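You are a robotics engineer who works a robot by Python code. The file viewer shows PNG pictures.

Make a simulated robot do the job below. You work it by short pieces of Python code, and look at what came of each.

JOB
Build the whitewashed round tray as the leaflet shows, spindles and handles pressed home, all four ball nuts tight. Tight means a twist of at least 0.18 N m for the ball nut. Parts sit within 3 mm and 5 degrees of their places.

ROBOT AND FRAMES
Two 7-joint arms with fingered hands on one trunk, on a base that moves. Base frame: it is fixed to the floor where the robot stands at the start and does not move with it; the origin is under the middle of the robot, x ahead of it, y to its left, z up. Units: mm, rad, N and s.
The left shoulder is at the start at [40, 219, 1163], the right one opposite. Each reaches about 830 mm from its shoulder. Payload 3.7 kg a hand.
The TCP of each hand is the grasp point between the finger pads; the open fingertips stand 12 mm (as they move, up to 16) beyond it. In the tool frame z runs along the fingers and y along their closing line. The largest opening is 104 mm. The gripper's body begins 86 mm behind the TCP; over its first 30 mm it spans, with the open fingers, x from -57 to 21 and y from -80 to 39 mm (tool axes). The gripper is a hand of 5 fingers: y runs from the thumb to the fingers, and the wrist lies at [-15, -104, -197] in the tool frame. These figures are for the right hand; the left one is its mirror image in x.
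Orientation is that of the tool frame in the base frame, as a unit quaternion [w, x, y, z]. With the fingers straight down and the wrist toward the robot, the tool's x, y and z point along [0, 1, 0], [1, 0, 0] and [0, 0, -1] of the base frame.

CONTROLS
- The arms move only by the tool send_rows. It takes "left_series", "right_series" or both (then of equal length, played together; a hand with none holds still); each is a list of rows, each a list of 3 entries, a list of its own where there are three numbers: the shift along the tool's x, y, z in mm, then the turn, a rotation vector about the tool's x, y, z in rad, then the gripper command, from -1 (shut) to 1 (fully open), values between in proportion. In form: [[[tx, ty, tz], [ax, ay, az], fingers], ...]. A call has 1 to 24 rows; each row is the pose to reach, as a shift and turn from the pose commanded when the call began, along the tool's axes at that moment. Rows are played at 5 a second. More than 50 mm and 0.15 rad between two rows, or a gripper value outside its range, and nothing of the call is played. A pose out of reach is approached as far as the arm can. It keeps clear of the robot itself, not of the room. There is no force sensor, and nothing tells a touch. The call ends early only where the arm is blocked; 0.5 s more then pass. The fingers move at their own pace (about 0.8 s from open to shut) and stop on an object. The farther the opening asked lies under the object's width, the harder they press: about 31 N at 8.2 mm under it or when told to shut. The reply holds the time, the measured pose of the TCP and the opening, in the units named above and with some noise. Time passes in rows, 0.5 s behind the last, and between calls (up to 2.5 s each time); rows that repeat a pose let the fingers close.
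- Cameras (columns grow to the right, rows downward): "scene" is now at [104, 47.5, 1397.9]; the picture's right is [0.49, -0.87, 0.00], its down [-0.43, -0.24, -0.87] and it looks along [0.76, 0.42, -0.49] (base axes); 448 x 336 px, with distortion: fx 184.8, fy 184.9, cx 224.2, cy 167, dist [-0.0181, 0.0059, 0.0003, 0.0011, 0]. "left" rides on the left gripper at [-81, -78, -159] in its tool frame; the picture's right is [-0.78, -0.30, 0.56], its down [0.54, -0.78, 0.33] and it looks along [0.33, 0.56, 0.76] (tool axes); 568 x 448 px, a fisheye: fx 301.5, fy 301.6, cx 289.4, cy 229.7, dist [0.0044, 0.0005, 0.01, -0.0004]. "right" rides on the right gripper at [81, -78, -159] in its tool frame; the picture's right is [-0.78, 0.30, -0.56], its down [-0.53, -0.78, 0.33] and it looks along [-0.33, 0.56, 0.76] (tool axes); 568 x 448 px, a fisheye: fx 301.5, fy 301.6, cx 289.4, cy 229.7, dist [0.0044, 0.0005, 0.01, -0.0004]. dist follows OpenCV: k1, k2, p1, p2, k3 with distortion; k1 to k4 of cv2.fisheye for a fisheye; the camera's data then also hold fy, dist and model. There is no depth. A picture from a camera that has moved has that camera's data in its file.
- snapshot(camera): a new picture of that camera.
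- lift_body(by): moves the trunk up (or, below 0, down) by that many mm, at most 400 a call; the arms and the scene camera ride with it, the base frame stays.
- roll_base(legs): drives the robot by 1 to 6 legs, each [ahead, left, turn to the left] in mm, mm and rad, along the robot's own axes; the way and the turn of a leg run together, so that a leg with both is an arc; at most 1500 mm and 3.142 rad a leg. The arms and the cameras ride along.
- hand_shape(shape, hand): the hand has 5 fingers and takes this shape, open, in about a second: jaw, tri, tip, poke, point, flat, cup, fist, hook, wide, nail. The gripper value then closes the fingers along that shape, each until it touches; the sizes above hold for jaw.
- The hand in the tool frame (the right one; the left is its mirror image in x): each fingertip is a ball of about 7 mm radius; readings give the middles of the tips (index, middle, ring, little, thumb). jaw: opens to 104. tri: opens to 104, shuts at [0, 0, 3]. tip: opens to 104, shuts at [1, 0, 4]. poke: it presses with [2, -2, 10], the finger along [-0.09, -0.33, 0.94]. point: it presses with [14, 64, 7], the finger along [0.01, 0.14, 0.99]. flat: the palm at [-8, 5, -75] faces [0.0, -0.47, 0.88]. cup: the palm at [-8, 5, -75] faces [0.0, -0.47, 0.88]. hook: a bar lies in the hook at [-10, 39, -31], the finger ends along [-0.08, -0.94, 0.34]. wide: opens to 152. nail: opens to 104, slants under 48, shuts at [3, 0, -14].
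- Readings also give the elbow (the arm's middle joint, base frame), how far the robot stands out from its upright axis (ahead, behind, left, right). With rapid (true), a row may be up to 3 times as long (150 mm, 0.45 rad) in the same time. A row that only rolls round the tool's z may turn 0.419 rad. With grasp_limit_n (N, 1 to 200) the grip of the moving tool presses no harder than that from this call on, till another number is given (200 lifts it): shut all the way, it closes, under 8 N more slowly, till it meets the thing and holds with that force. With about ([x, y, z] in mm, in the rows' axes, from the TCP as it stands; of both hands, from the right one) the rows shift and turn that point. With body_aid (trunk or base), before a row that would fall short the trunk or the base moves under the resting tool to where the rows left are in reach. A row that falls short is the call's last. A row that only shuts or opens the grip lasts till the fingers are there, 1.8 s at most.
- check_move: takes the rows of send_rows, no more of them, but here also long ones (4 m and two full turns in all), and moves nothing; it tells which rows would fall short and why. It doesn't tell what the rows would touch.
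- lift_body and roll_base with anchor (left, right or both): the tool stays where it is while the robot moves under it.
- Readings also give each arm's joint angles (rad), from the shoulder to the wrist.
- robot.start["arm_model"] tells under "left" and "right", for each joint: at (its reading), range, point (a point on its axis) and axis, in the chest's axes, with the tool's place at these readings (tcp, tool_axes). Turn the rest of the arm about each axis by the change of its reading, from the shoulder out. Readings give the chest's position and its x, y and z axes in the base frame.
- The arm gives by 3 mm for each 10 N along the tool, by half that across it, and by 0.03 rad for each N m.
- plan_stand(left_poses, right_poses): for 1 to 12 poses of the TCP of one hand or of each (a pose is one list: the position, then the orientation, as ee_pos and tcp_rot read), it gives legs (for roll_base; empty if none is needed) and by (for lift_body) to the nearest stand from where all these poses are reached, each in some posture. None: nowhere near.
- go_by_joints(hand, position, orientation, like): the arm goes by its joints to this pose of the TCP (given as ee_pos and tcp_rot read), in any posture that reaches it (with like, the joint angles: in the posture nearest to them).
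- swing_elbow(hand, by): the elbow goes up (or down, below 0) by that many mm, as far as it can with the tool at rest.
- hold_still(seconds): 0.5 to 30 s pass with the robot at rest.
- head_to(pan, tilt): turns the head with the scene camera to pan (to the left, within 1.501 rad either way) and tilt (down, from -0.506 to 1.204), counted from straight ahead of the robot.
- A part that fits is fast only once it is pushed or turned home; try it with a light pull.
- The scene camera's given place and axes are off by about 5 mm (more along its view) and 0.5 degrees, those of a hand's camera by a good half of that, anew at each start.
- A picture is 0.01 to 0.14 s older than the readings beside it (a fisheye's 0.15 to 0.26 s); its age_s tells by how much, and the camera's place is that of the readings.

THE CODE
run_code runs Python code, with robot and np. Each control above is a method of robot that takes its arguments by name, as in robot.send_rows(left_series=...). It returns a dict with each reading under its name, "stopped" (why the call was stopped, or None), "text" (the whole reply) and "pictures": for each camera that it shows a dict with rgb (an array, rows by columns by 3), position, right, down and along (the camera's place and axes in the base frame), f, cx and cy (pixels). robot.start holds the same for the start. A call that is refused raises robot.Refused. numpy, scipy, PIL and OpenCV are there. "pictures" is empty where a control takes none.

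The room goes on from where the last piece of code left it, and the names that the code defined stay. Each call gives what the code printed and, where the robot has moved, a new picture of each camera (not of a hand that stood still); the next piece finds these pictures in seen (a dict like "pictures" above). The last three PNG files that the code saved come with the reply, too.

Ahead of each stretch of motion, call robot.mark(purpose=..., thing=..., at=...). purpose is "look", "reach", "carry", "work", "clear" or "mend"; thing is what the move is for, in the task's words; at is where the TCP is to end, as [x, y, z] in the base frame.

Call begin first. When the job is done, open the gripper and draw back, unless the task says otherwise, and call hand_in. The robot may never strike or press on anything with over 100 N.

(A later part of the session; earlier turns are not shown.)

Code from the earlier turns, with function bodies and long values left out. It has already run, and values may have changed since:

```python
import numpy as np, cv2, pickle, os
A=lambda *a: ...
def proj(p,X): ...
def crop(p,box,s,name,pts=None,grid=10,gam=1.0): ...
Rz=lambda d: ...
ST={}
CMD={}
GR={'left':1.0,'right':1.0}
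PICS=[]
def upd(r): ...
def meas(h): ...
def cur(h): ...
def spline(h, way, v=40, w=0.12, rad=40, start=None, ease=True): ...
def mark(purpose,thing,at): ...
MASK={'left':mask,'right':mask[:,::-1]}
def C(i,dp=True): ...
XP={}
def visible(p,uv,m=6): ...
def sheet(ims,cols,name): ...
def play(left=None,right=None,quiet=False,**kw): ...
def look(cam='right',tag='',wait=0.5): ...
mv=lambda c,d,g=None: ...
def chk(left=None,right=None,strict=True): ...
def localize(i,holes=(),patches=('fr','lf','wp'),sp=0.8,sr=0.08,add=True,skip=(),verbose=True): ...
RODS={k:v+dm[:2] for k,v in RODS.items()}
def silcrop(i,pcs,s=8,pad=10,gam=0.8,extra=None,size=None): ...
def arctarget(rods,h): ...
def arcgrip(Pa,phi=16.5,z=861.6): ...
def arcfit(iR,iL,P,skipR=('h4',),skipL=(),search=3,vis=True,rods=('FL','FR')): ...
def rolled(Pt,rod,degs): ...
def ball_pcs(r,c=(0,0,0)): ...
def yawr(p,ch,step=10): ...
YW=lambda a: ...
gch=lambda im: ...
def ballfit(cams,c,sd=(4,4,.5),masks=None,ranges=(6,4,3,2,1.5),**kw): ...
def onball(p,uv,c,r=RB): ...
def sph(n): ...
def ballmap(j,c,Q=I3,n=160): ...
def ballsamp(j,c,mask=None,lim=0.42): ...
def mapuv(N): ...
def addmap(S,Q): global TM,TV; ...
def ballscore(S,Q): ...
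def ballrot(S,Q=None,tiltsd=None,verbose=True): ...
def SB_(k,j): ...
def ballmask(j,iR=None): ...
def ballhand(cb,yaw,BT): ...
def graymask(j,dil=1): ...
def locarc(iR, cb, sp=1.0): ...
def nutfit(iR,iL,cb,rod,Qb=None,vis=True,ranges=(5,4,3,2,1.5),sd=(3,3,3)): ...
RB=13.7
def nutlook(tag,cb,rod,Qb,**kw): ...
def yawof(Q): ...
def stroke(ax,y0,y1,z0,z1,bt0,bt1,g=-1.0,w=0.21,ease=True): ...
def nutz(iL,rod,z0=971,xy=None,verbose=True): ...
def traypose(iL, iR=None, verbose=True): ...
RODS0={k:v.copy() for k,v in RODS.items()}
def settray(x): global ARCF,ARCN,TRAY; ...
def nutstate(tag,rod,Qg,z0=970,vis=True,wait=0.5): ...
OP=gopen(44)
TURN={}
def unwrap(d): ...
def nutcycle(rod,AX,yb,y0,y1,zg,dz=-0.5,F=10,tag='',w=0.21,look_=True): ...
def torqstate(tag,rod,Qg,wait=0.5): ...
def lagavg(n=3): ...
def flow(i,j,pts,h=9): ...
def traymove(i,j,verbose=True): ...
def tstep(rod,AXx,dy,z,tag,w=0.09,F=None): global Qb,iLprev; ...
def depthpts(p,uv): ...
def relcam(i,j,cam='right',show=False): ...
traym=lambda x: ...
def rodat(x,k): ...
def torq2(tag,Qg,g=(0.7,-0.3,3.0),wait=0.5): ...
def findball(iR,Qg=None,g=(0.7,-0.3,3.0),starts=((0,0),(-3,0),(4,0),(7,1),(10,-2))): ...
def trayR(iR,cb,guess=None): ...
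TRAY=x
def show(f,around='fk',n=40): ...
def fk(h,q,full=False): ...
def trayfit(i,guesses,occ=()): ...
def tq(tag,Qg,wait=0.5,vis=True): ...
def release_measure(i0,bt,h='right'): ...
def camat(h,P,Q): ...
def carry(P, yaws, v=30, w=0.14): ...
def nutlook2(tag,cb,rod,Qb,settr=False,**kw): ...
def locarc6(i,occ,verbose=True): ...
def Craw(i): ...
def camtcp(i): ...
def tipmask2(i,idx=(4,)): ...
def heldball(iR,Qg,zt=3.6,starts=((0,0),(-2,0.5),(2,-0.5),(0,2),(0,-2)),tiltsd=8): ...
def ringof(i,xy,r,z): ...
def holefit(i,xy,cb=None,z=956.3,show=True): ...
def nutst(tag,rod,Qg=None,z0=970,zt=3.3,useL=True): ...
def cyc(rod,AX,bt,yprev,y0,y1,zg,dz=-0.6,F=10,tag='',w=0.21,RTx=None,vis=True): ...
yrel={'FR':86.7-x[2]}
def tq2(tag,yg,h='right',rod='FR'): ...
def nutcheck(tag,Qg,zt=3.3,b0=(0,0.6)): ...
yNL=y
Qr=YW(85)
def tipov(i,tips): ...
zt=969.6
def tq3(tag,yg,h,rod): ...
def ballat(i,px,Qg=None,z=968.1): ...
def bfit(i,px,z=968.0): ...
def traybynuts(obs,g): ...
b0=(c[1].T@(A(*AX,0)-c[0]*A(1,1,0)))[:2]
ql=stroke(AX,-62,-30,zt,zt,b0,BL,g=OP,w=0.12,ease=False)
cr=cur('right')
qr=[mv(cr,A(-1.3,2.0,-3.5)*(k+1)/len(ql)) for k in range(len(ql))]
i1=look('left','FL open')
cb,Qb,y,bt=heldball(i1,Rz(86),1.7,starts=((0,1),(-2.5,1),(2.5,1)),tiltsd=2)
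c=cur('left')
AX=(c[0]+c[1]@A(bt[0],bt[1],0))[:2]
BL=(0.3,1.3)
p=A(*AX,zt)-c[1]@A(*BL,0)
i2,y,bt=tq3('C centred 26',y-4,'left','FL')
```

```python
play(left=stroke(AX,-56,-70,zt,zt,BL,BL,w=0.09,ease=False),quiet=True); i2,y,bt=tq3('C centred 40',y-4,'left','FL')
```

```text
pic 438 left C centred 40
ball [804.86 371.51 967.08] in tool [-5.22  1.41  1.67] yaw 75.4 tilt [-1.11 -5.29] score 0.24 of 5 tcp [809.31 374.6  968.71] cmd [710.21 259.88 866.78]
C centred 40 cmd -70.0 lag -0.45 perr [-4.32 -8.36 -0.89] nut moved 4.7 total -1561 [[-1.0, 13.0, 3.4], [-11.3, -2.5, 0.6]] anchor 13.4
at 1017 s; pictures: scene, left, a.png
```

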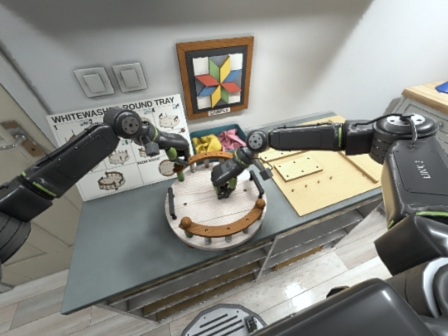

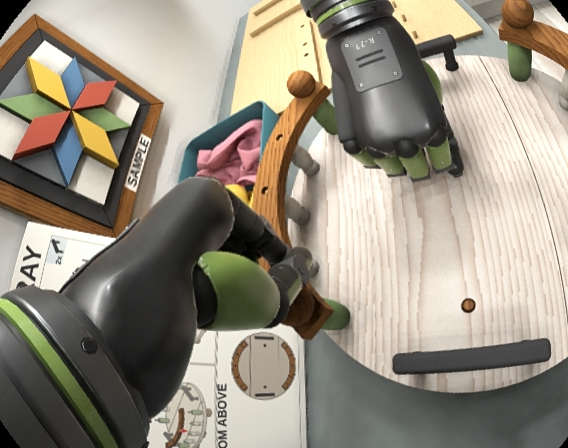

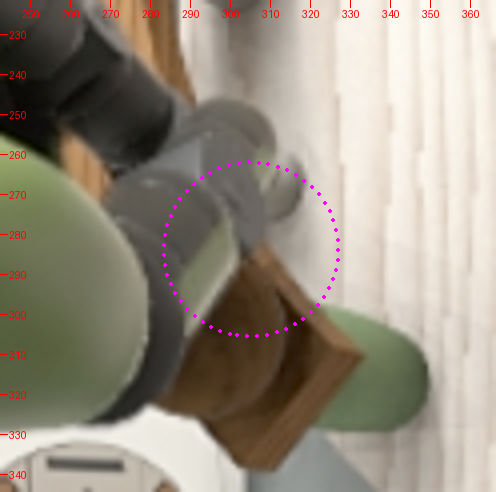

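```python
c=cur('left'); e=A(-4.3,-8.4,0); mark('mend','ball nut',c[0]+e*1.1)
play(left=[mv(c,e*0.7),mv(c,e*1.1)],quiet=True); c2=cur('left'); play(left=[(c2[0],c2[1],OP)],quiet=True); print(meas('left')[0]-c2[0],meas('right')[0]-CMD['right'][0])
i3=look('left','FL after slip'); localize(i3,[],patches=('lf','wp'),add=False,verbose=False)
crop(PICS[i3],(240,240,360,350),6,None,gam=0.6).save('a.png')
```

```text
[-0.27  0.23  2.1 ] [ 1.45  2.4  14.12]
pic 439 left FL after slip
at 1021 s; pictures: scene, left, a.png
```

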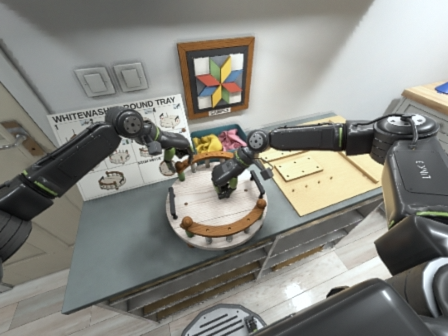

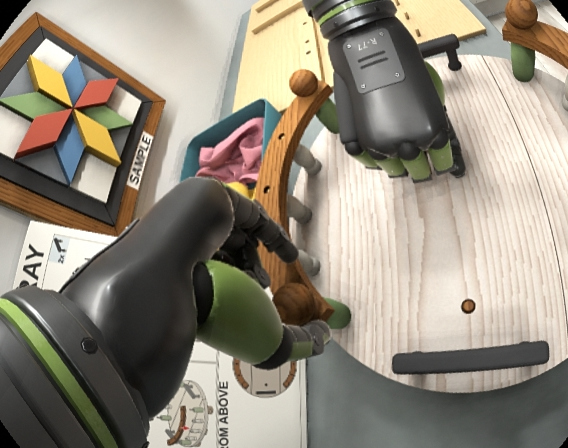

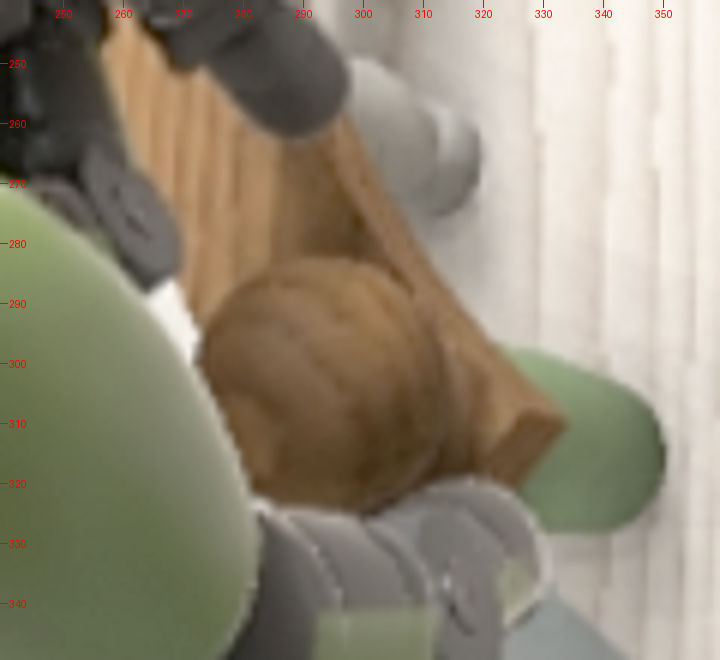

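```python
cb,Qb,y,bt=ballat(i3,(293,303),Rz(70))
obs={'FL':cb[:2],'FR':bfit(i3,(305,82))[:2],'NR':bfit(i3,(521,12))[:2]}; x=traybynuts(obs,TRAY); print('nut rel',y-x[2],'before',70.8+4.4)
```

```text
ball yaw 71.1 tilt [-1.07  0.1 ] score 0.71 n 2863
ball [813.72 382.56 968.09] tool [ 8.09 -5.77  2.81] tcp [808.14 374.35 970.9 ]
tray [-17.13  28.55  -4.55] res [ 0.09 -0.07  0.2   0.14 -0.29 -0.07]
nut rel 75.66060974927446 before 75.2
at 1021 s; pictures: none, as the robot has not moved
```

```python
settray(x); TURN['FL']=-1565; ROD='NL'; c=cur('left'); NLc=RODS['NL']+A(0.1,-0.7); print(NLc); Y0=12; BL=(0.3,1.3); pLh=A(*NLc,991)-YW(Y0)@A(*BL,0)
mark('reach','ball nut',pLh)
pl=spline('left',[(c[0]+A(0,3,34),YW(-66),OP),(A(700,392,1012),YW(-25),OP),(pLh+A(12,0,12),YW(Y0-4),OP),(pLh,YW(Y0),OP)],v=30,w=0.13,rad=25)
print(np.array([p[0] for p in pl]).round(0).tolist()); chk(left=pl+stroke(NLc,Y0,-125,970,970,BL,BL,w=0.3,ease=False)); play(left=pl,quiet=True); print(ST['left_joint angles'])
iL=look('left','NL hover'); t,Q=camtcp(iL)
cb=ballfit([C(iL)],A(*NLc,968.1),sd=(3,3,.2),masks=[tipmask2(iL)]); Qb,y=ballrot(ballsamp(iL,cb),Rz(yNL+4.7),tiltsd=2); b=Q.T@(cb-t); print(cb,'tool',b,'tcp',t,'cmd',CMD['left'][0])
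silcrop(iL,ball_pcs(RB,cb),size=500,pad=40,gam=0.7).save('a.png')
```

```text
[605.51 398.81]
[[809.0, 375.0, 984.0], [800.0, 378.0, 1001.0], [783.0, 380.0, 1006.0], [764.0, 383.0, 1007.0], [745.0, 386.0, 1009.0], [726.0, 388.0, 1010.0], [707.0, 391.0, 1011.0], [688.0, 393.0, 1011.0], [670.0, 394.0, 1009.0], [651.0, 396.0, 1007.0], [633.0, 397.0, 1005.0], [614.0, 398.0, 999.0], [604.0, 398.0, 991.0]]
[1.63, 0.161, -1.587, 2.215, 1.098, -1.93, 2.182]
pic 440 left NL hover
fit [606.03 398.56 968.14] sd [0.1  0.14 0.19] n [77] med 0.16
ball yaw -171.7 tilt [0.72 0.31] score 0.79 n 2937
[606.03 398.56 968.14] tool [ 2.04  2.81 23.04] tcp [603.74 396.04 991.19] cmd [604.3  398.25 991.  ]
at 1025 s; pictures: scene, left, a.png
```

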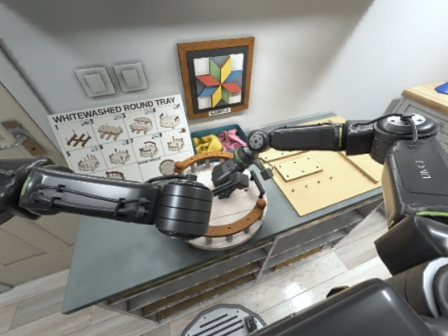

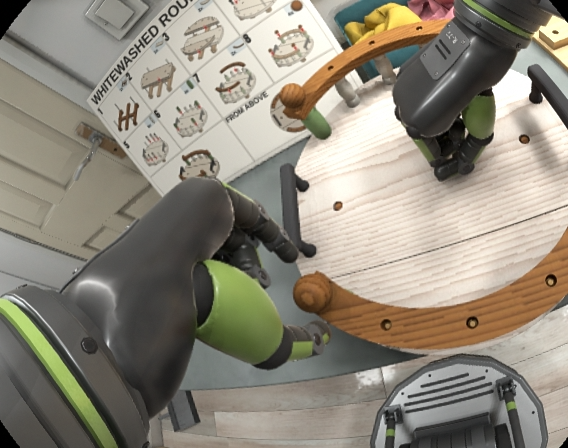

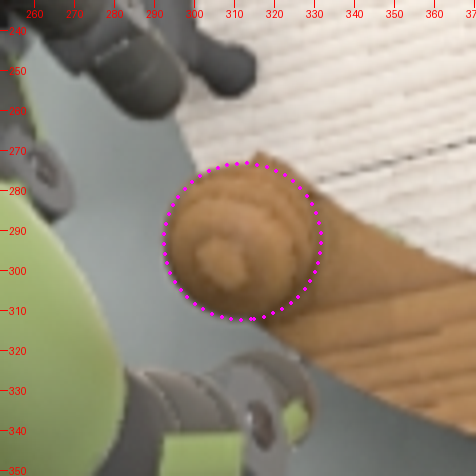

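```python
AX=A(606.3,399.6); c=cur('left'); p=A(*AX,zt)-c[1]@A(*BL,0); mark('work','ball nut',p)
play(left=[(p+A(0,0,12),c[1],OP),(p+A(0,0,4),c[1],OP),(p,c[1],OP)],quiet=True)
i1=look('left','NL open'); cb,Qb,y,bt=heldball(i1,Rz(y),1.7,starts=((0,1),(-2.5,1),(2.5,1)),tiltsd=2); yrel['NL']=y; TURN['NL']=-1441; print(camtcp(i1)[0]-p)
e=(bt[:2]-A(BL))*0.75; rows=[]
if abs(e[0])>0.6 or abs(e[1])>1.0: AX=AX+(c[1]@A(*e,0))[:2]; p=A(*AX,zt)-c[1]@A(*BL,0); rows=[(p,c[1],OP-0.1)]
assert np.abs(e).max()<3
play(left=rows+[(p,c[1],-1.0)],grasp_limit_n=18,quiet=True); print(np.array(ST['left_fingertips'])[[0,4]].tolist(),meas('left')[0]-p)
play(left=stroke(AX,Y0,-33,zt,zt,BL,BL,w=0.115,ease=False),quiet=True); i2,y,bt=tq3('A pinch 45',y-40,'left','NL')
```

```text
pic 441 left NL open
ball [606.22 399.11 967.96] in tool [0.72 2.26 1.34] yaw -172.0 tilt [ 0.98 -0.05] score 0.77 of 2 tcp [604.17 397.94 969.31] cmd [710.21 259.88 866.78]
[-0.92 -1.1  -0.29]
[[-0.1, 16.2, 4.3], [0.5, -14.7, 2.4]] [-0.35  0.48 -0.2 ]
pic 442 left A pinch 45
ball [604.2  399.74 968.36] in tool [ 0.01 -0.87  1.6 ] yaw 154.2 tilt [ 0.15 -0.19] score 0.68 of 5 tcp [604.93 399.25 969.95] cmd [710.21 259.88 866.78]
A pinch 45 cmd -33.0 lag 0.06 perr [-0.12 -0.8   0.35] nut moved -33.8 total -1475 [[-0.5, 13.8, 6.3], [4.3, -17.6, 4.6]] anchor 14.8
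at 1031 s; pictures: scene, left, a.png
```

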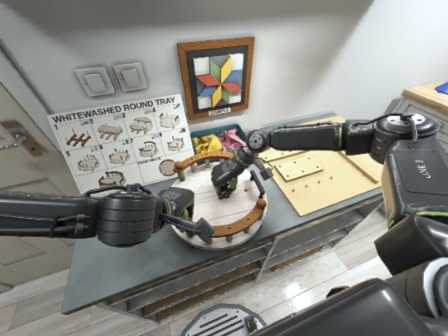

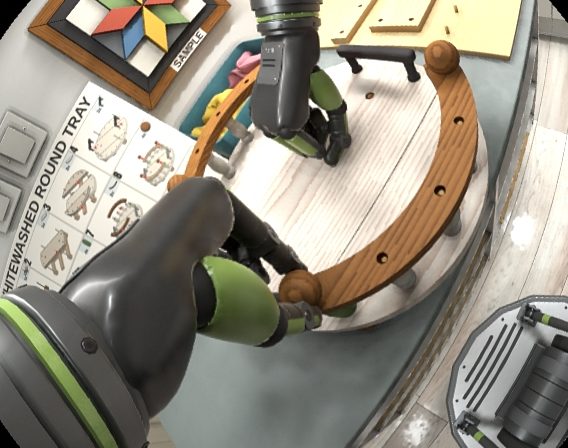

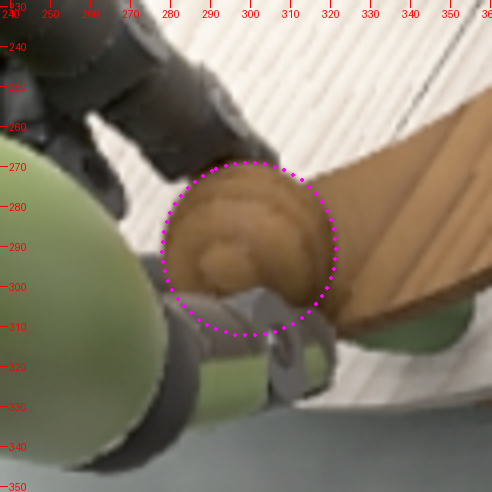

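```python
c=cur('left'); play(left=[(c[0],c[1],OP)],quiet=True)
i1=look('left','NL open'); cb,Qb,y,bt=heldball(i1,Rz(y),1.7,starts=((0,1),(-2.5,1),(2.5,1),(0,-1.5)),tiltsd=2); TURN['NL']+=(y-yrel['NL']+180)%360-180; yrel['NL']=y
def pinch(h,bt,BLt,F=200,gain=0.85):
    global AX,BL
    c=cur(h); e=(bt[:2]-A(BLt))*gain; BL=BLt; p=c[0]+c[1]@A(*e,0) if (abs(e[0])>0.5 or abs(e[1])>1.0) else c[0]; AX=(p+c[1]@A(*BLt,0))[:2]; assert np.abs(e).max()<4.5
    play(**{h:([(p,c[1],OP-0.1)] if p is not c[0] else [])+[(p,c[1],-1.0)]},grasp_limit_n=F,quiet=True); print('closed',np.array(ST[h+'_fingertips'])[[0,4]].tolist(),meas(h)[0]-p)
def steps(h,rod,n,dy=18,tag=''):
    global y,bt,i2
    for k in range(n):
        ya=yawof(CMD[h][1]); t0=TURN[rod]; q=stroke(AX,ya,ya-dy,zt,zt,BL,BL,w=0.085,ease=False); chk(**{h:q}); play(**{h:q},quiet=True)
        i2,y,bt=tq3(tag,y-dy*0.7,h,rod); tp=PICS[i2]['tips']; pe=np.linalg.norm((camtcp(i2)[0]-CMD[h][0])[:2])
        if t0-TURN[rod]<0.55*dy or abs(bt[0]-0.5)>2.5 or tp[4][0]>2.5 or tp[4][0]<-5 or pe>3.2 or TURN[rod]<-1545: print('stop'); break
pinch('left',bt,(0.8,1.0)); steps('left','NL',4,18,'A pinch')
```

```text
pic 443 left NL open
ball [604.92 399.65 967.8 ] in tool [-0.12  1.66  1.3 ] yaw 157.4 tilt [0.6  0.32] score 0.80 of 3 tcp [603.6  400.65 969.11] cmd [710.21 259.88 866.78]
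closed [[-0.7, 17.5, 3.6], [-0.7, -16.9, 3.1]] [-1.21  1.51 -1.  ]
pic 444 left A pinch
ball [606.45 399.14 966.65] in tool [0.76 2.4  1.4 ] yaw 139.9 tilt [-0.44 -0.82] score 0.77 of 5 tcp [604.34 400.51 968.06] cmd [710.21 259.88 866.78]
A pinch cmd -51.0 lag 0.27 perr [-0.76  1.01 -1.54] nut moved -17.5 total -1489 [[-0.7, 17.5, 3.6], [-0.7, -16.9, 3.1]] anchor 13.4
pic 445 left A pinch
ball [606.06 398.2  967.04] in tool [0.76 2.43 1.46] yaw 122.9 tilt [-0.7  -0.28] score 0.75 of 5 tcp [604.47 400.18 968.5 ] cmd [710.21 259.88 866.78]
A pinch cmd -69.0 lag 0.36 perr [-0.78  0.32 -1.1 ] nut moved -17.0 total -1506 [[-0.7, 17.5, 3.6], [-0.7, -16.9, 3.1]] anchor 13.4
pic 446 left A pinch
ball [605.66 399.65 967.28] in tool [0.09 1.   1.69] yaw 112.6 tilt [0.64 0.14] score 0.57 of 5 tcp [605.52 400.67 968.97] cmd [710.21 259.88 866.78]
A pinch cmd -87.0 lag -0.04 perr [ 0.01  0.49 -0.63] nut moved -10.3 total -1516 [[-0.6, 15.7, 4.5], [-3.1, -15.5, 3.4]] anchor 13.5
pic 447 left A pinch
ball [604.97 399.46 968.55] in tool [-0.88  1.72  1.69] yaw 108.1 tilt [ 0.98 -0.14] score 0.60 of 5 tcp [606.26 400.9  970.23] cmd [710.21 259.88 866.78]
A pinch cmd -105.0 lag 0.28 perr [0.41 0.51 0.63] nut moved -4.5 total -1521 [[0.1, 15.2, 3.4], [-6.8, -11.7, 3.4]] anchor 13.5
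stop
at 1041 s; pictures: scene, left, a.png
```

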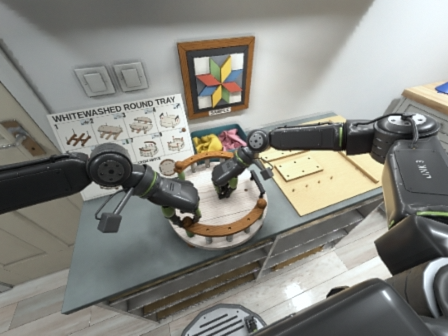

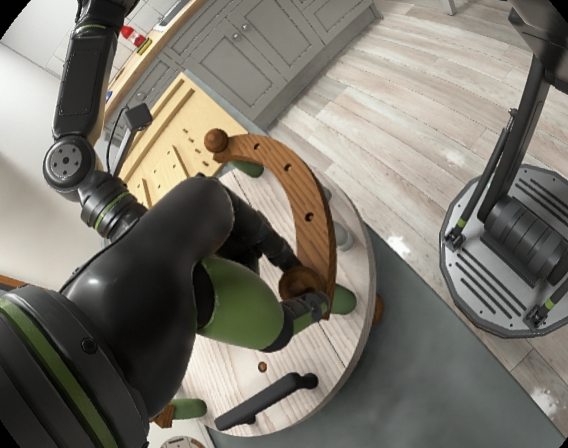

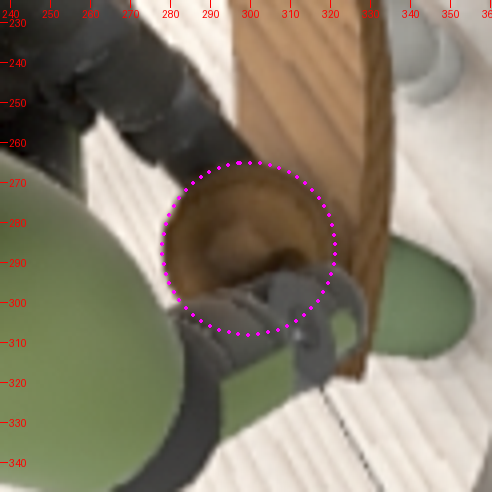

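```python
i3,T=release_measure(i2,bt,'left')
c=cur('left'); b0=(c[1].T@(A(*AX,0)-c[0]*A(1,1,0)))[:2]; play(left=stroke(AX,-105,-30,zt,zt,BL,BL,g=OP,w=0.3),quiet=True)
i1=look('left','NL open'); cb,Qb,y,bt=heldball(i1,Rz(y),1.7,starts=((0,1),(-2.5,1),(2.5,1),(0,-1.5)),tiltsd=2); TURN['NL']+=(y-yrel['NL']+180)%360-180; yrel['NL']=y; print(TURN['NL'],'unloaded lag %.2f'%(yawof(camtcp(i1)[1])+30))
```

```text
pic 448 left released
rel 447 448 n 278 med 0.23 shift [-1.93 -0.73  2.36] rot deg [0.056, -0.023, -0.14] sd [0.008, 0.008, 0.005] -> twist 0.08 Nm
force on hand [12.89  4.88 -7.86] its moment 0.012 => twist on nut 0.07 Nm
pic 449 left NL open
ball [605.8  399.89 966.93] in tool [1.06 0.69 1.45] yaw 107.5 tilt [ 0.73 -0.3 ] score 0.78 of 3 tcp [604.67 399.32 968.37] cmd [710.21 259.88 866.78]
-1521.4510092098549 unloaded lag 0.11
at 1046 s; pictures: scene, left
```

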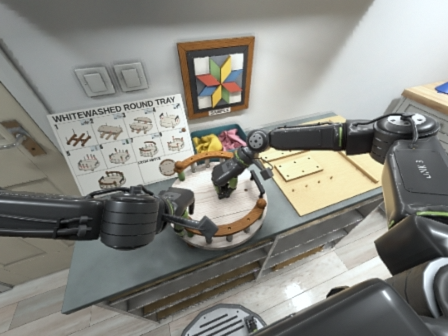

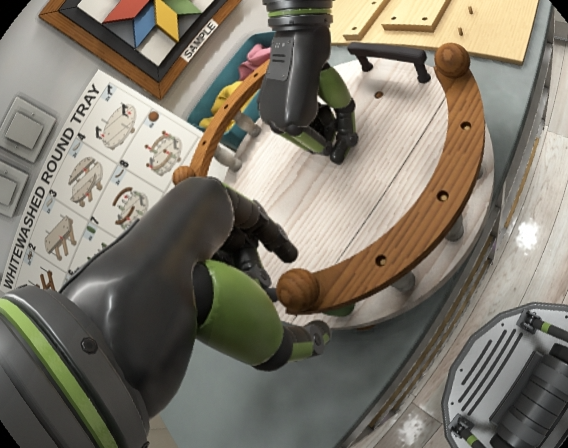

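```python
pinch('left',bt,(0.7,1.0)); steps('left','NL',3,16,'A pinch')
```

```text
closed [[0.6, 16.5, 4.4], [-0.3, -17.9, 2.9]] [-0.14 -0.34 -0.9 ]
pic 450 left A pinch
ball [605.77 399.91 968.08] in tool [0.12 1.21 1.5 ] yaw 101.3 tilt [-0.4  -0.56] score 0.74 of 5 tcp [604.83 400.69 969.58] cmd [710.21 259.88 866.78]
A pinch cmd -46.0 lag 0.22 perr [-0.28  1.32 -0.02] nut moved -6.3 total -1528 [[0.6, 16.5, 4.4], [-2.5, -18.3, 1.5]] anchor 13.6
stop
at 1050 s; pictures: scene, left, a.png
```

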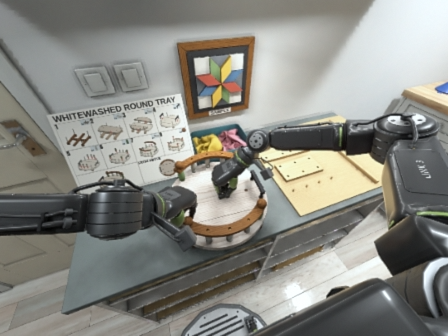

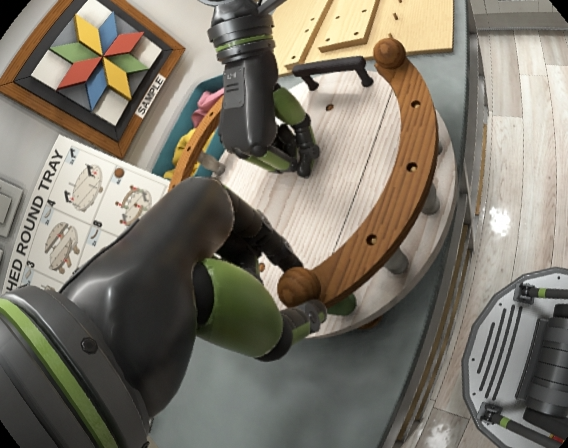

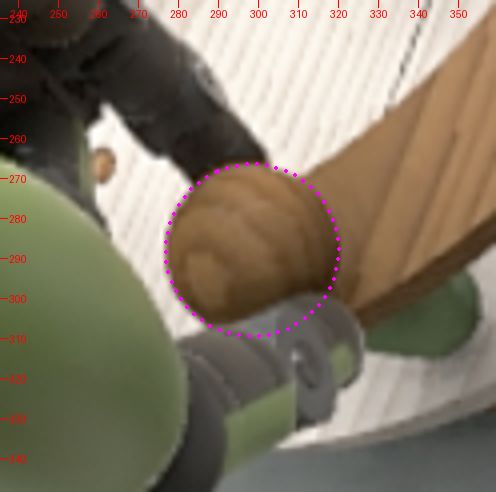

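```python
steps('left','NL',2,15,'A pinch')
```

```text
pic 451 left A pinch
ball [605.85 400.46 966.36] in tool [0.12 1.29 1.59] yaw 86.9 tilt [-0.81 -0.42] score 0.74 of 5 tcp [605.1  401.52 967.94] cmd [710.21 259.88 866.78]
A pinch cmd -61.0 lag 0.57 perr [-0.11  1.85 -1.66] nut moved -14.3 total -1542 [[0.6, 16.5, 4.4], [-2.5, -18.3, 1.5]] anchor 13.5
pic 452 left A pinch
ball [606.28 399.58 967.42] in tool [0.88 1.43 1.52] yaw 69.7 tilt [-0.64  0.48] score 0.69 of 5 tcp [605.06 400.75 968.94] cmd [710.21 259.88 866.78]
A pinch cmd -76.0 lag 0.61 perr [-0.33  0.82 -0.66] nut moved -17.2 total -1559 [[-0.6, 17.0, 4.1], [-1.0, -17.6, 1.8]] anchor 13.5
stop
at 1053 s; pictures: scene, left, a.png
```

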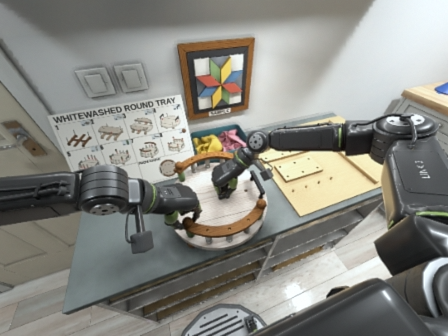

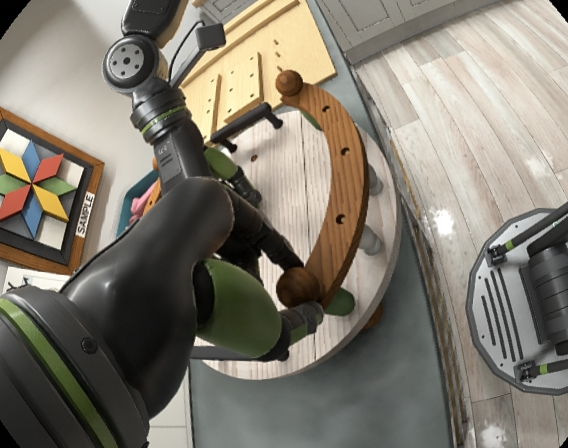

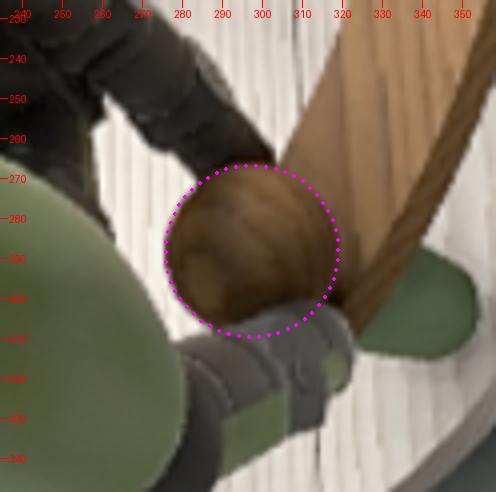

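```python
steps('left','NL',1,12,'A pinch')
```

```text
pic 453 left A pinch
ball [605.29 400.12 967.71] in tool [0.45 1.46 1.65] yaw 65.7 tilt [ 0.46 -0.65] score 0.55 of 5 tcp [604.8  401.57 969.36] cmd [710.21 259.88 866.78]
A pinch cmd -88.0 lag 0.17 perr [-0.78  1.46 -0.24] nut moved -4.0 total -1563 [[-1.0, 19.0, 5.0], [-1.8, -18.4, 3.1]] anchor 14.6
stop
at 1055 s; pictures: scene, left, a.png
```

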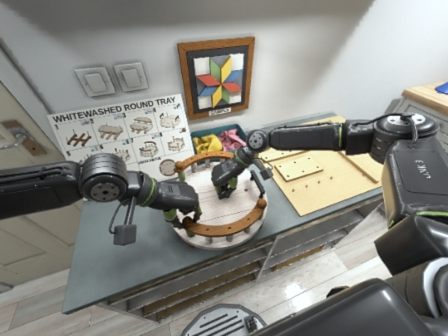

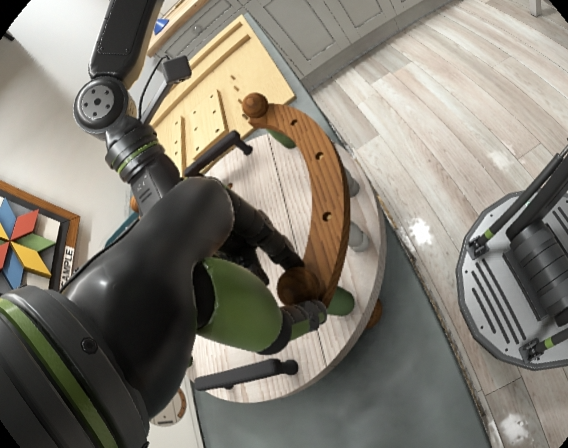

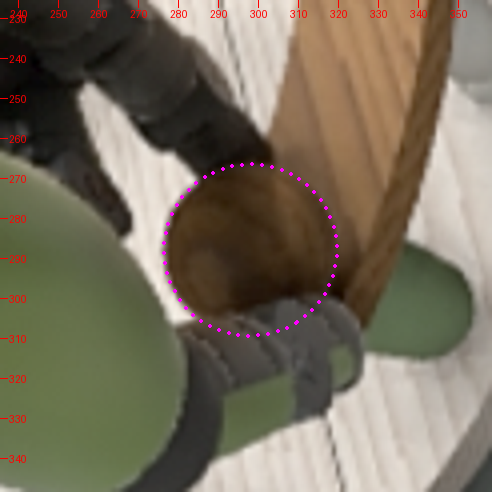

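```python
steps('left','NL',1,10,'A pinch')
i3,T=release_measure(i2,bt,'left'); cb,Qb,y2,bt2=heldball(i3,Rz(y),1.7,starts=((0,1),(-3,1),(3,1)),tiltsd=2); print('total',TURN['NL']+(y2-yrel['NL']+180)%360-180,'unloaded lag %.2f'%(yawof(camtcp(i3)[1])+98))
```

```text
pic 454 left A pinch
ball [605.14 400.91 969.17] in tool [-3.08  1.29  1.74] yaw 66.3 tilt [-0.33 -0.36] score 0.45 of 5 tcp [608.35 401.77 970.93] cmd [710.21 259.88 866.78]
A pinch cmd -98.0 lag 0.10 perr [2.6  1.55 1.33] nut moved 0.6 total -1563 [[0.1, 14.7, 5.8], [-6.4, -14.8, 4.0]] anchor 14.5
stop
pic 455 left released
rel 454 455 n 219 med 0.26 shift [-0.89  0.72  0.29] rot deg [0.053, 0.297, -0.107] sd [0.01, 0.011, 0.009] -> twist 0.06 Nm
force on hand [ 5.94 -4.79 -0.96] its moment 0.020 => twist on nut 0.04 Nm
ball [604.52 400.31 967.37] in tool [-0.1   1.1   1.79] yaw 67.0 tilt [ 0.12 -0.56] score 0.74 of 3 tcp [604.76 401.39 969.16] cmd [710.21 259.88 866.78]
total -1562.0378763741433 unloaded lag 0.19
at 1058 s; pictures: scene, left, a.png
```

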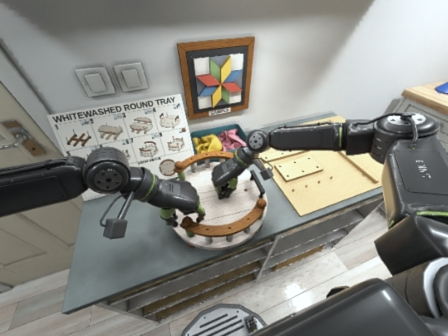

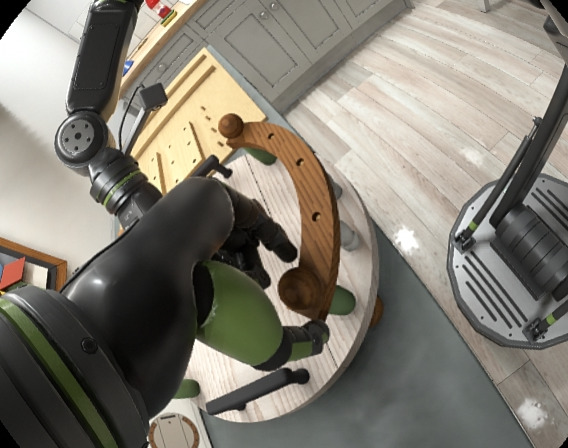

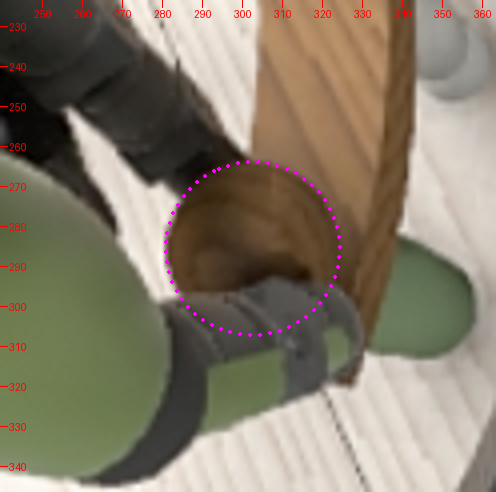

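```python
TURN['NL']+=(y2-yrel['NL']+180)%360-180; yrel['NL']=y2
mark('work','ball nut',A(*AX,zt)); play(left=stroke(AX,-98,-36,zt,zt+0.4,BL,BL,g=OP,w=0.3),quiet=True); zt+=0.4
i1=look('left','NL open'); cb,Qb,y,bt=heldball(i1,Rz(y2),1.9,starts=((0,1),(-2.5,1),(2.5,1),(0,-1.5)),tiltsd=2); TURN['NL']+=(y-yrel['NL']+180)%360-180; yrel['NL']=y; print(TURN['NL'],'unloaded lag %.2f'%(yawof(camtcp(i1)[1])+36))
pinch('left',bt,(0.5,1.0)); steps('left','NL',1,16,'A check')
```

```text
pic 456 left NL open
ball [606.13 400.21 968.97] in tool [0.85 0.96 1.86] yaw 66.1 tilt [-0.07 -0.65] score 0.81 of 1 tcp [604.85 400.09 970.82] cmd [710.21 259.88 866.78]
-1562.9288856888256 unloaded lag 0.02
closed [[-1.2, 18.1, 4.4], [0.1, -17.0, 3.1]] [-1.78 -0.59 -0.6 ]
pic 457 left A check
ball [605.28 398.86 967.52] in tool [1.06 2.01 1.55] yaw 64.7 tilt [-0.76 -1.12] score 0.76 of 4 tcp [603.2  399.78 969.07] cmd [710.21 259.88 866.78]
A check cmd -52.0 lag 0.37 perr [-1.99  0.32 -0.93] nut moved -1.3 total -1564 [[0.5, 17.9, 3.2], [-4.3, -15.7, 2.0]] anchor 14.9
stop
at 1064 s; pictures: scene, left, a.png
```

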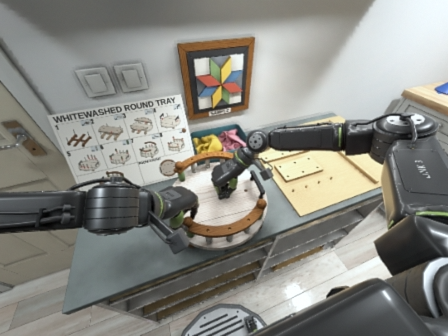

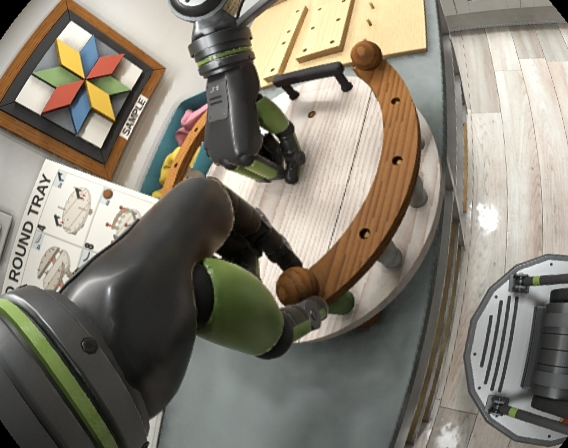

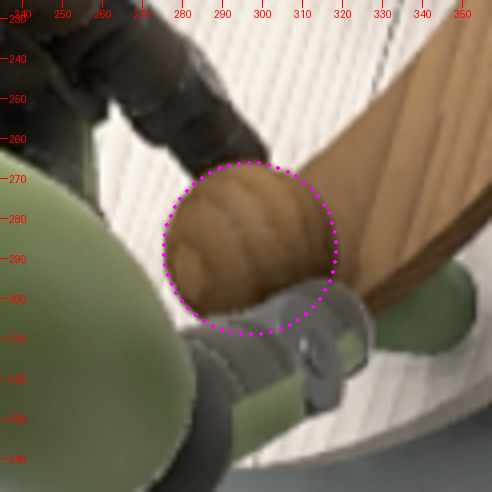

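```python
steps('left','NL',1,8,'A check')
i3,T=release_measure(i2,bt,'left'); cb,Qb,y2,bt2=heldball(i3,Rz(y),1.9,starts=((0,1),(-3,1),(3,1)),tiltsd=2); print('total',TURN['NL']+(y2-yrel['NL']+180)%360-180,'unloaded lag %.2f'%(yawof(camtcp(i3)[1])+60))
```

```text
pic 458 left A check
ball [606.3  400.08 967.25] in tool [5.57 1.97 1.8 ] yaw 64.2 tilt [-1.32 -0.58] score 0.64 of 4 tcp [600.5  399.   969.08] cmd [710.21 259.88 866.78]
A check cmd -60.0 lag 0.02 perr [-4.76 -0.58 -0.92] nut moved -0.5 total -1565 [[-1.0, 17.6, 2.7], [-2.3, -16.8, 1.6]] anchor 14.8
stop
pic 459 left released
rel 458 459 n 225 med 0.16 shift [4.14 2.01 0.37] rot deg [0.137, -0.244, 0.026] sd [0.006, 0.006, 0.008] -> twist -0.02 Nm
force on hand [-27.63 -13.43  -1.24] its moment -0.048 => twist on nut 0.03 Nm
ball [605.67 400.84 967.29] in tool [0.82 0.95 1.93] yaw 65.8 tilt [-0.17 -0.59] score 0.78 of 2 tcp [604.48 401.25 969.22] cmd [710.21 259.88 866.78]
total -1563.1912241244013 unloaded lag 0.08
at 1067 s; pictures: scene, left, a.png
```

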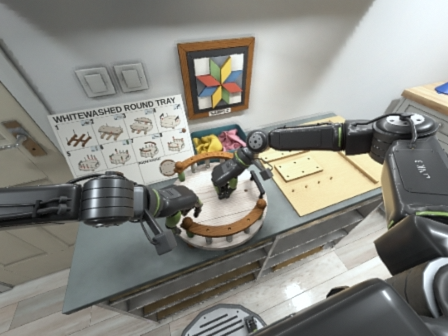

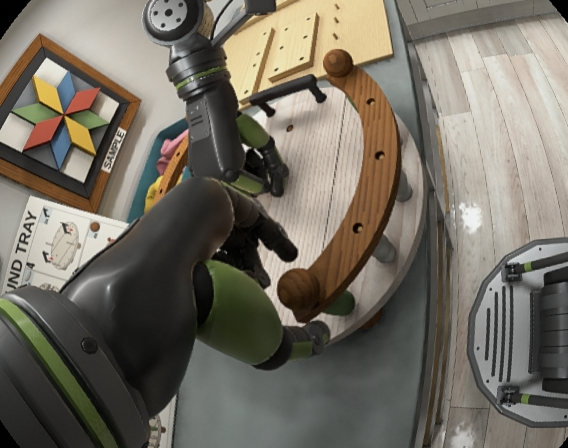

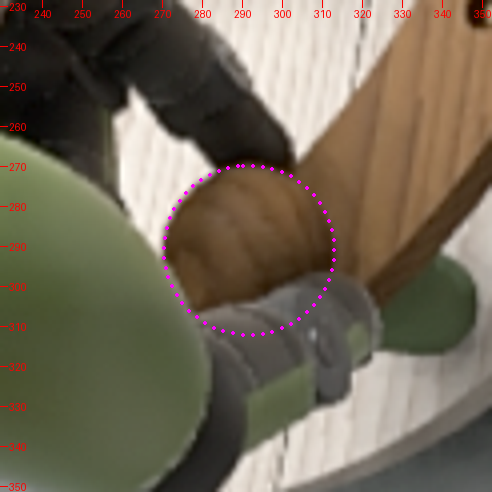

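```python
localize(459,[],patches=('lf','wp'),add=False,verbose=False)
obs={'NL':cb[:2],'NR':bfit(459,(339,63))[:2]}; localize(456,[],patches=('lf','wp'),add=False,verbose=False); print(obs)
x=traybynuts(obs,TRAY); settray(x)
for k in RODS: print(k,XP['rod'+k].round(1),np.round(RODS0[k],1),RODS[k].round(1),'moved %.1f'%np.linalg.norm(RODS[k]-XP['rod'+k][:2]))
print(np.mean([RODS[k]-XP['rod'+k][:2] for k in RODS],0))
```

```text
{'NL': array([605.67, 400.84]), 'NR': array([589.52, 200.2 ])}
tray [-16.9   29.72  -4.56] res [-0.01 -0.15  0.01  0.15]
FL [823.1 362.2 965. ] [823.3 362.6] [814.1 383.6] moved 23.3
FR [823.1 160.7 965.9] [823.3 161.3] [798.1 183. ] moved 33.5
NL [614.1 362.4 966.8] [614.2 363. ] [605.7 400.7] moved 39.2
NR [614.  161.  966.2] [614. 162.] [589.5 200.3] moved 46.3
[-16.75  30.34]
at 1067 s; pictures: none, as the robot has not moved
```

```python
cr=cur('right'); RP=A(640,60,1050); mark('clear','round tray',RP)
pr=spline('right',[(cr[0]+A(0,-3,60),Qr,1.0),(cr[0]+A(-8,-30,145),YW(80),1.0),(RP,YW(50),1.0)],v=32,w=0.13,rad=30); print(np.array([p[0] for p in pr]).round(0).tolist())
chk(right=pr); play(right=pr,quiet=True)
c=cur('left'); tgt=A(614.2,362.8); d=A(*(tgt-RODS['NL']),0)+A(0.3,-1.0,0); mark('mend','round tray',c[0]+d)
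play(left=[(c[0],c[1],-1.0)],grasp_limit_n=14,quiet=True); print(np.array(ST['left_fingertips'])[[0,4]].tolist())
u=np.cumsum([.5,1,1,1,1,1,.5])/6; play(left=[(c[0]+d*s,Rz(3*s)@c[1],-1.0) for s in u],quiet=True); print(meas('left')[0]-CMD['left'][0],np.array(ST['left_fingertips'])[[0,4]].tolist())
c=cur('left'); play(left=[(c[0],c[1],OP)],quiet=True)
i3=look('left','slid back'); cb,Qb,y3,bt=heldball(i3,Rz(y2+3),1.9,starts=((0,1),(-3,1),(3,1),(0,-3)),tiltsd=2); iR=look('right','tray from the right',0)
```

```text
[[710.0, 259.0, 882.0], [710.0, 257.0, 912.0], [709.0, 251.0, 942.0], [706.0, 243.0, 971.0], [702.0, 232.0, 997.0], [696.0, 212.0, 1014.0], [686.0, 186.0, 1022.0], [676.0, 158.0, 1028.0], [666.0, 130.0, 1034.0], [655.0, 102.0, 1041.0], [645.0, 74.0, 1047.0], [640.0, 60.0, 1050.0]]
[[-1.0, 16.7, 3.8], [-0.2, -19.2, 3.0]]
[-2.45  0.18 -1.4 ] [[-0.5, 13.9, 4.3], [-1.1, -22.3, 4.2]]
pic 460 left slid back
ball [610.63 364.72 967.64] in tool [-0.21 -5.74  1.99] yaw 71.4 tilt [-0.27 -0.58] score 0.79 of 4 tcp [613.94 360.02 969.62] cmd [ 640.   60. 1050.]
pic 461 right tray from the right
at 1077 s; pictures: scene, right, left
```

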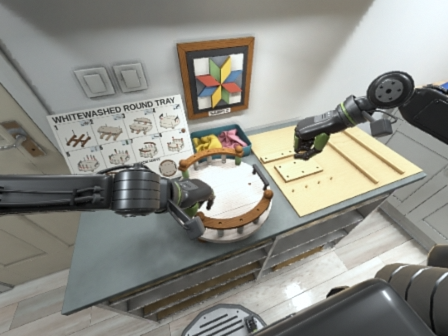

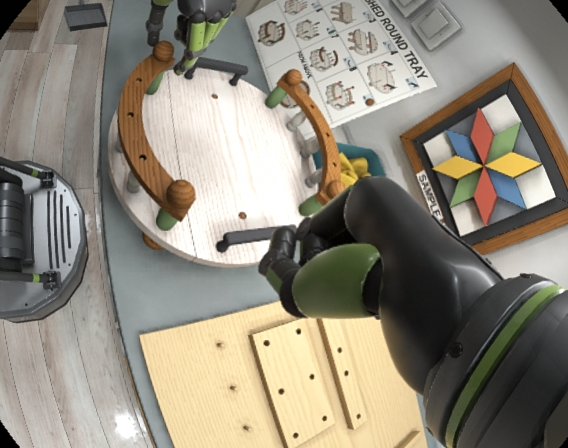

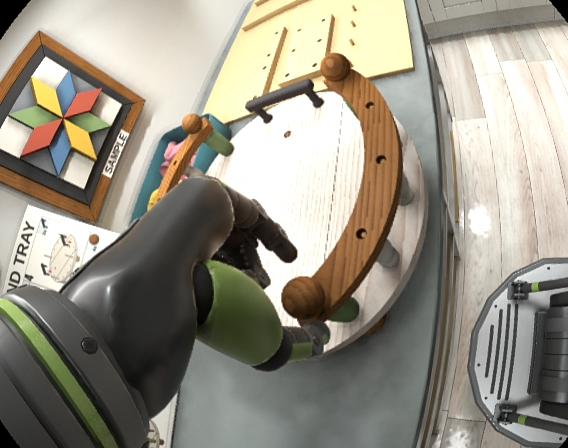

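```python
c=cur('left'); LP=A(600,560,1040); mark('clear','ball nut',LP)
pl=spline('left',[(c[0]+A(-2,3,36),c[1],0.5),(LP,YW(-50),1.0)],v=30,w=0.13,rad=25); chk(left=pl); play(left=pl,quiet=True)
iL=look('left','final'); iR=look('right','final',0); iS=look('scene','final',0)
for j in (460,iL,iR): localize(j,[],patches=('lf','wp'),add=False)
obs={'NL':bfit(460,(303,298))[:2],'NR':bfit(460,(335,68))[:2],'FR':bfit(460,(192,124))[:2]}; x=traybynuts(obs,A(0,0,0)); settray(x); print(RODS)
print('NL rel now %.1f before %.1f'%(y3-x[2],y2+4.56))
for k,ref in (('NR',95.0),('FR',-19.6),('FL',75.4),('NL',70.4)):
    for j in (iR,iL,460):
        X=A(*RODS[k],968); u=proj(C(j),X)
        if not visible(C(j),u,12) or MASK[PICS[j]['cam']][int(u[1]),int(u[0])]: continue
        try:
            b=ballfit([C(j)],X,sd=(2,2,.3),ranges=(3,2,1.5),verbose=False); S=ballsamp(j,b); Qb,yy=ballrot(S,Rz(ref+x[2]),tiltsd=2,verbose=False)
            print(k,j,b,'rel yaw %.1f (was %.1f) score %.2f'%(yy-x[2],ref,ballscore(S,Qb)))
        except Exception as e: print(k,j,e)
sheet([silcrop(iL,traym(x),size=800,pad=45,gam=0.9),silcrop(iR,traym(x),size=800,pad=45,gam=0.9)],2,'a.png')
```

```text
pic 462 left final
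pic 463 right final
pic 464 scene final
loc 460 14 med 0.29 max 1.77 [-0.08  0.69  0.33 -0.02 -0.04  0.06] []
loc 462 24 med 0.08 max 1.93 [ 0.34  0.49 -0.47 -0.04 -0.    0.11] []
loc 463 36 med 0.09 max 1.47 [-0.97 -0.23 -0.3  -0.01  0.01 -0.01] []
tray [-2.54  3.22  0.44] res [ 0.16 -0.04 -0.11 -0.11 -0.04  0.15]
{'FL': array([819.98, 366.58]), 'FR': array([821.54, 165.33]), 'NL': array([610.88, 365.41]), 'NR': array([612.29, 164.41])}
NL rel now 71.0 before 70.4
NR 463 [612.74 163.75 968.09] rel yaw 93.6 (was 95.0) score 0.86
NR 460 [612.43 164.46 967.98] rel yaw 95.4 (was 95.0) score 0.68
FR 462 [821.24 165.6  967.96] rel yaw -5.9 (was -19.6) score 0.33
FR 460 [821.7  165.1  968.04] rel yaw -18.2 (was -19.6) score 0.50
FL 463 [819.09 365.89 967.99] rel yaw 58.2 (was 75.4) score 0.31
FL 462 [819.59 367.31 967.97] rel yaw 76.7 (was 75.4) score 0.56
NL 463 [611.55 364.84 968.03] rel yaw 70.1 (was 70.4) score 0.65
NL 462 [610.7  366.11 967.99] rel yaw 71.9 (was 70.4) score 0.79
NL 460 [610.73 365.44 967.96] rel yaw 71.2 (was 70.4) score 0.79
at 1079 s; pictures: scene, left, a.png
```

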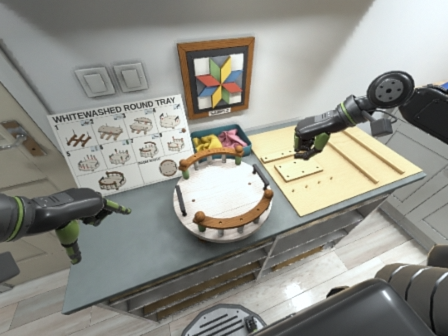

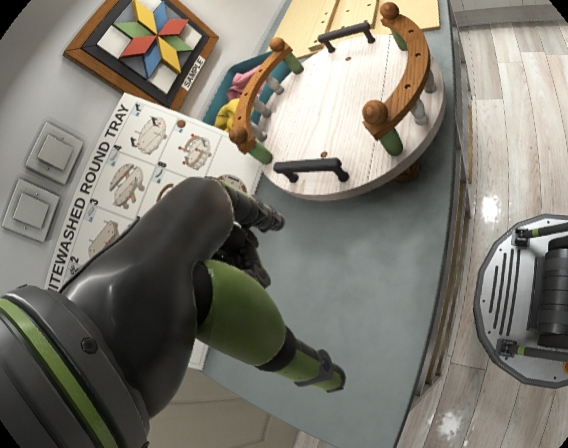

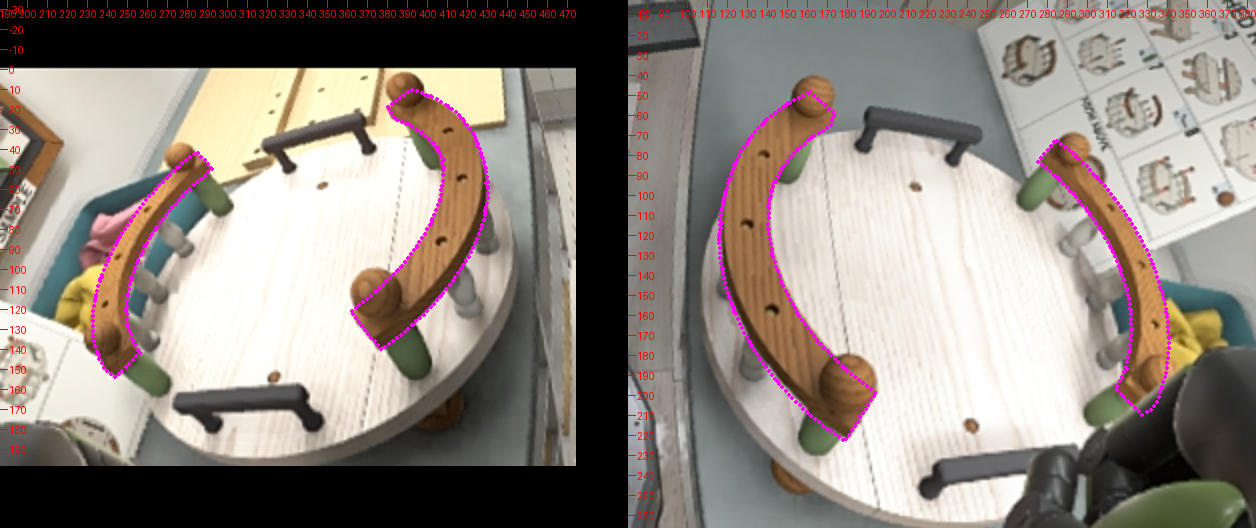

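```python
mark('clear','round tray',cur('right')[0]); r=robot.hand_shape(shape='jaw',hand='right'); upd(r); GR['right']=1.0
iR=look('right','final open',0); localize(iR,[],patches=('lf','wp'),add=False,verbose=False)
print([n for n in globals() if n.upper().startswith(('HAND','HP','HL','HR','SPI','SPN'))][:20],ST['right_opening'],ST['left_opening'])
sheet([crop(PICS[iL],(220,0,460,210),4,None,gam=1.1),crop(PICS[iR],(100,30,350,275),4,None,gam=1.1)],2,'a.png')
crop(PICS[iS],(150,130,300,260),7,None).save('b.png')
```

```text
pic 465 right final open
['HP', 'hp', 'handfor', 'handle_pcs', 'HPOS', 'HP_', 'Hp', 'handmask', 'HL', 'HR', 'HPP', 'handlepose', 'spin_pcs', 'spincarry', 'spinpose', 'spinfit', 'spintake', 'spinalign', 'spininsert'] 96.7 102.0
at 1083 s; pictures: scene, right, a.png, b.png
```

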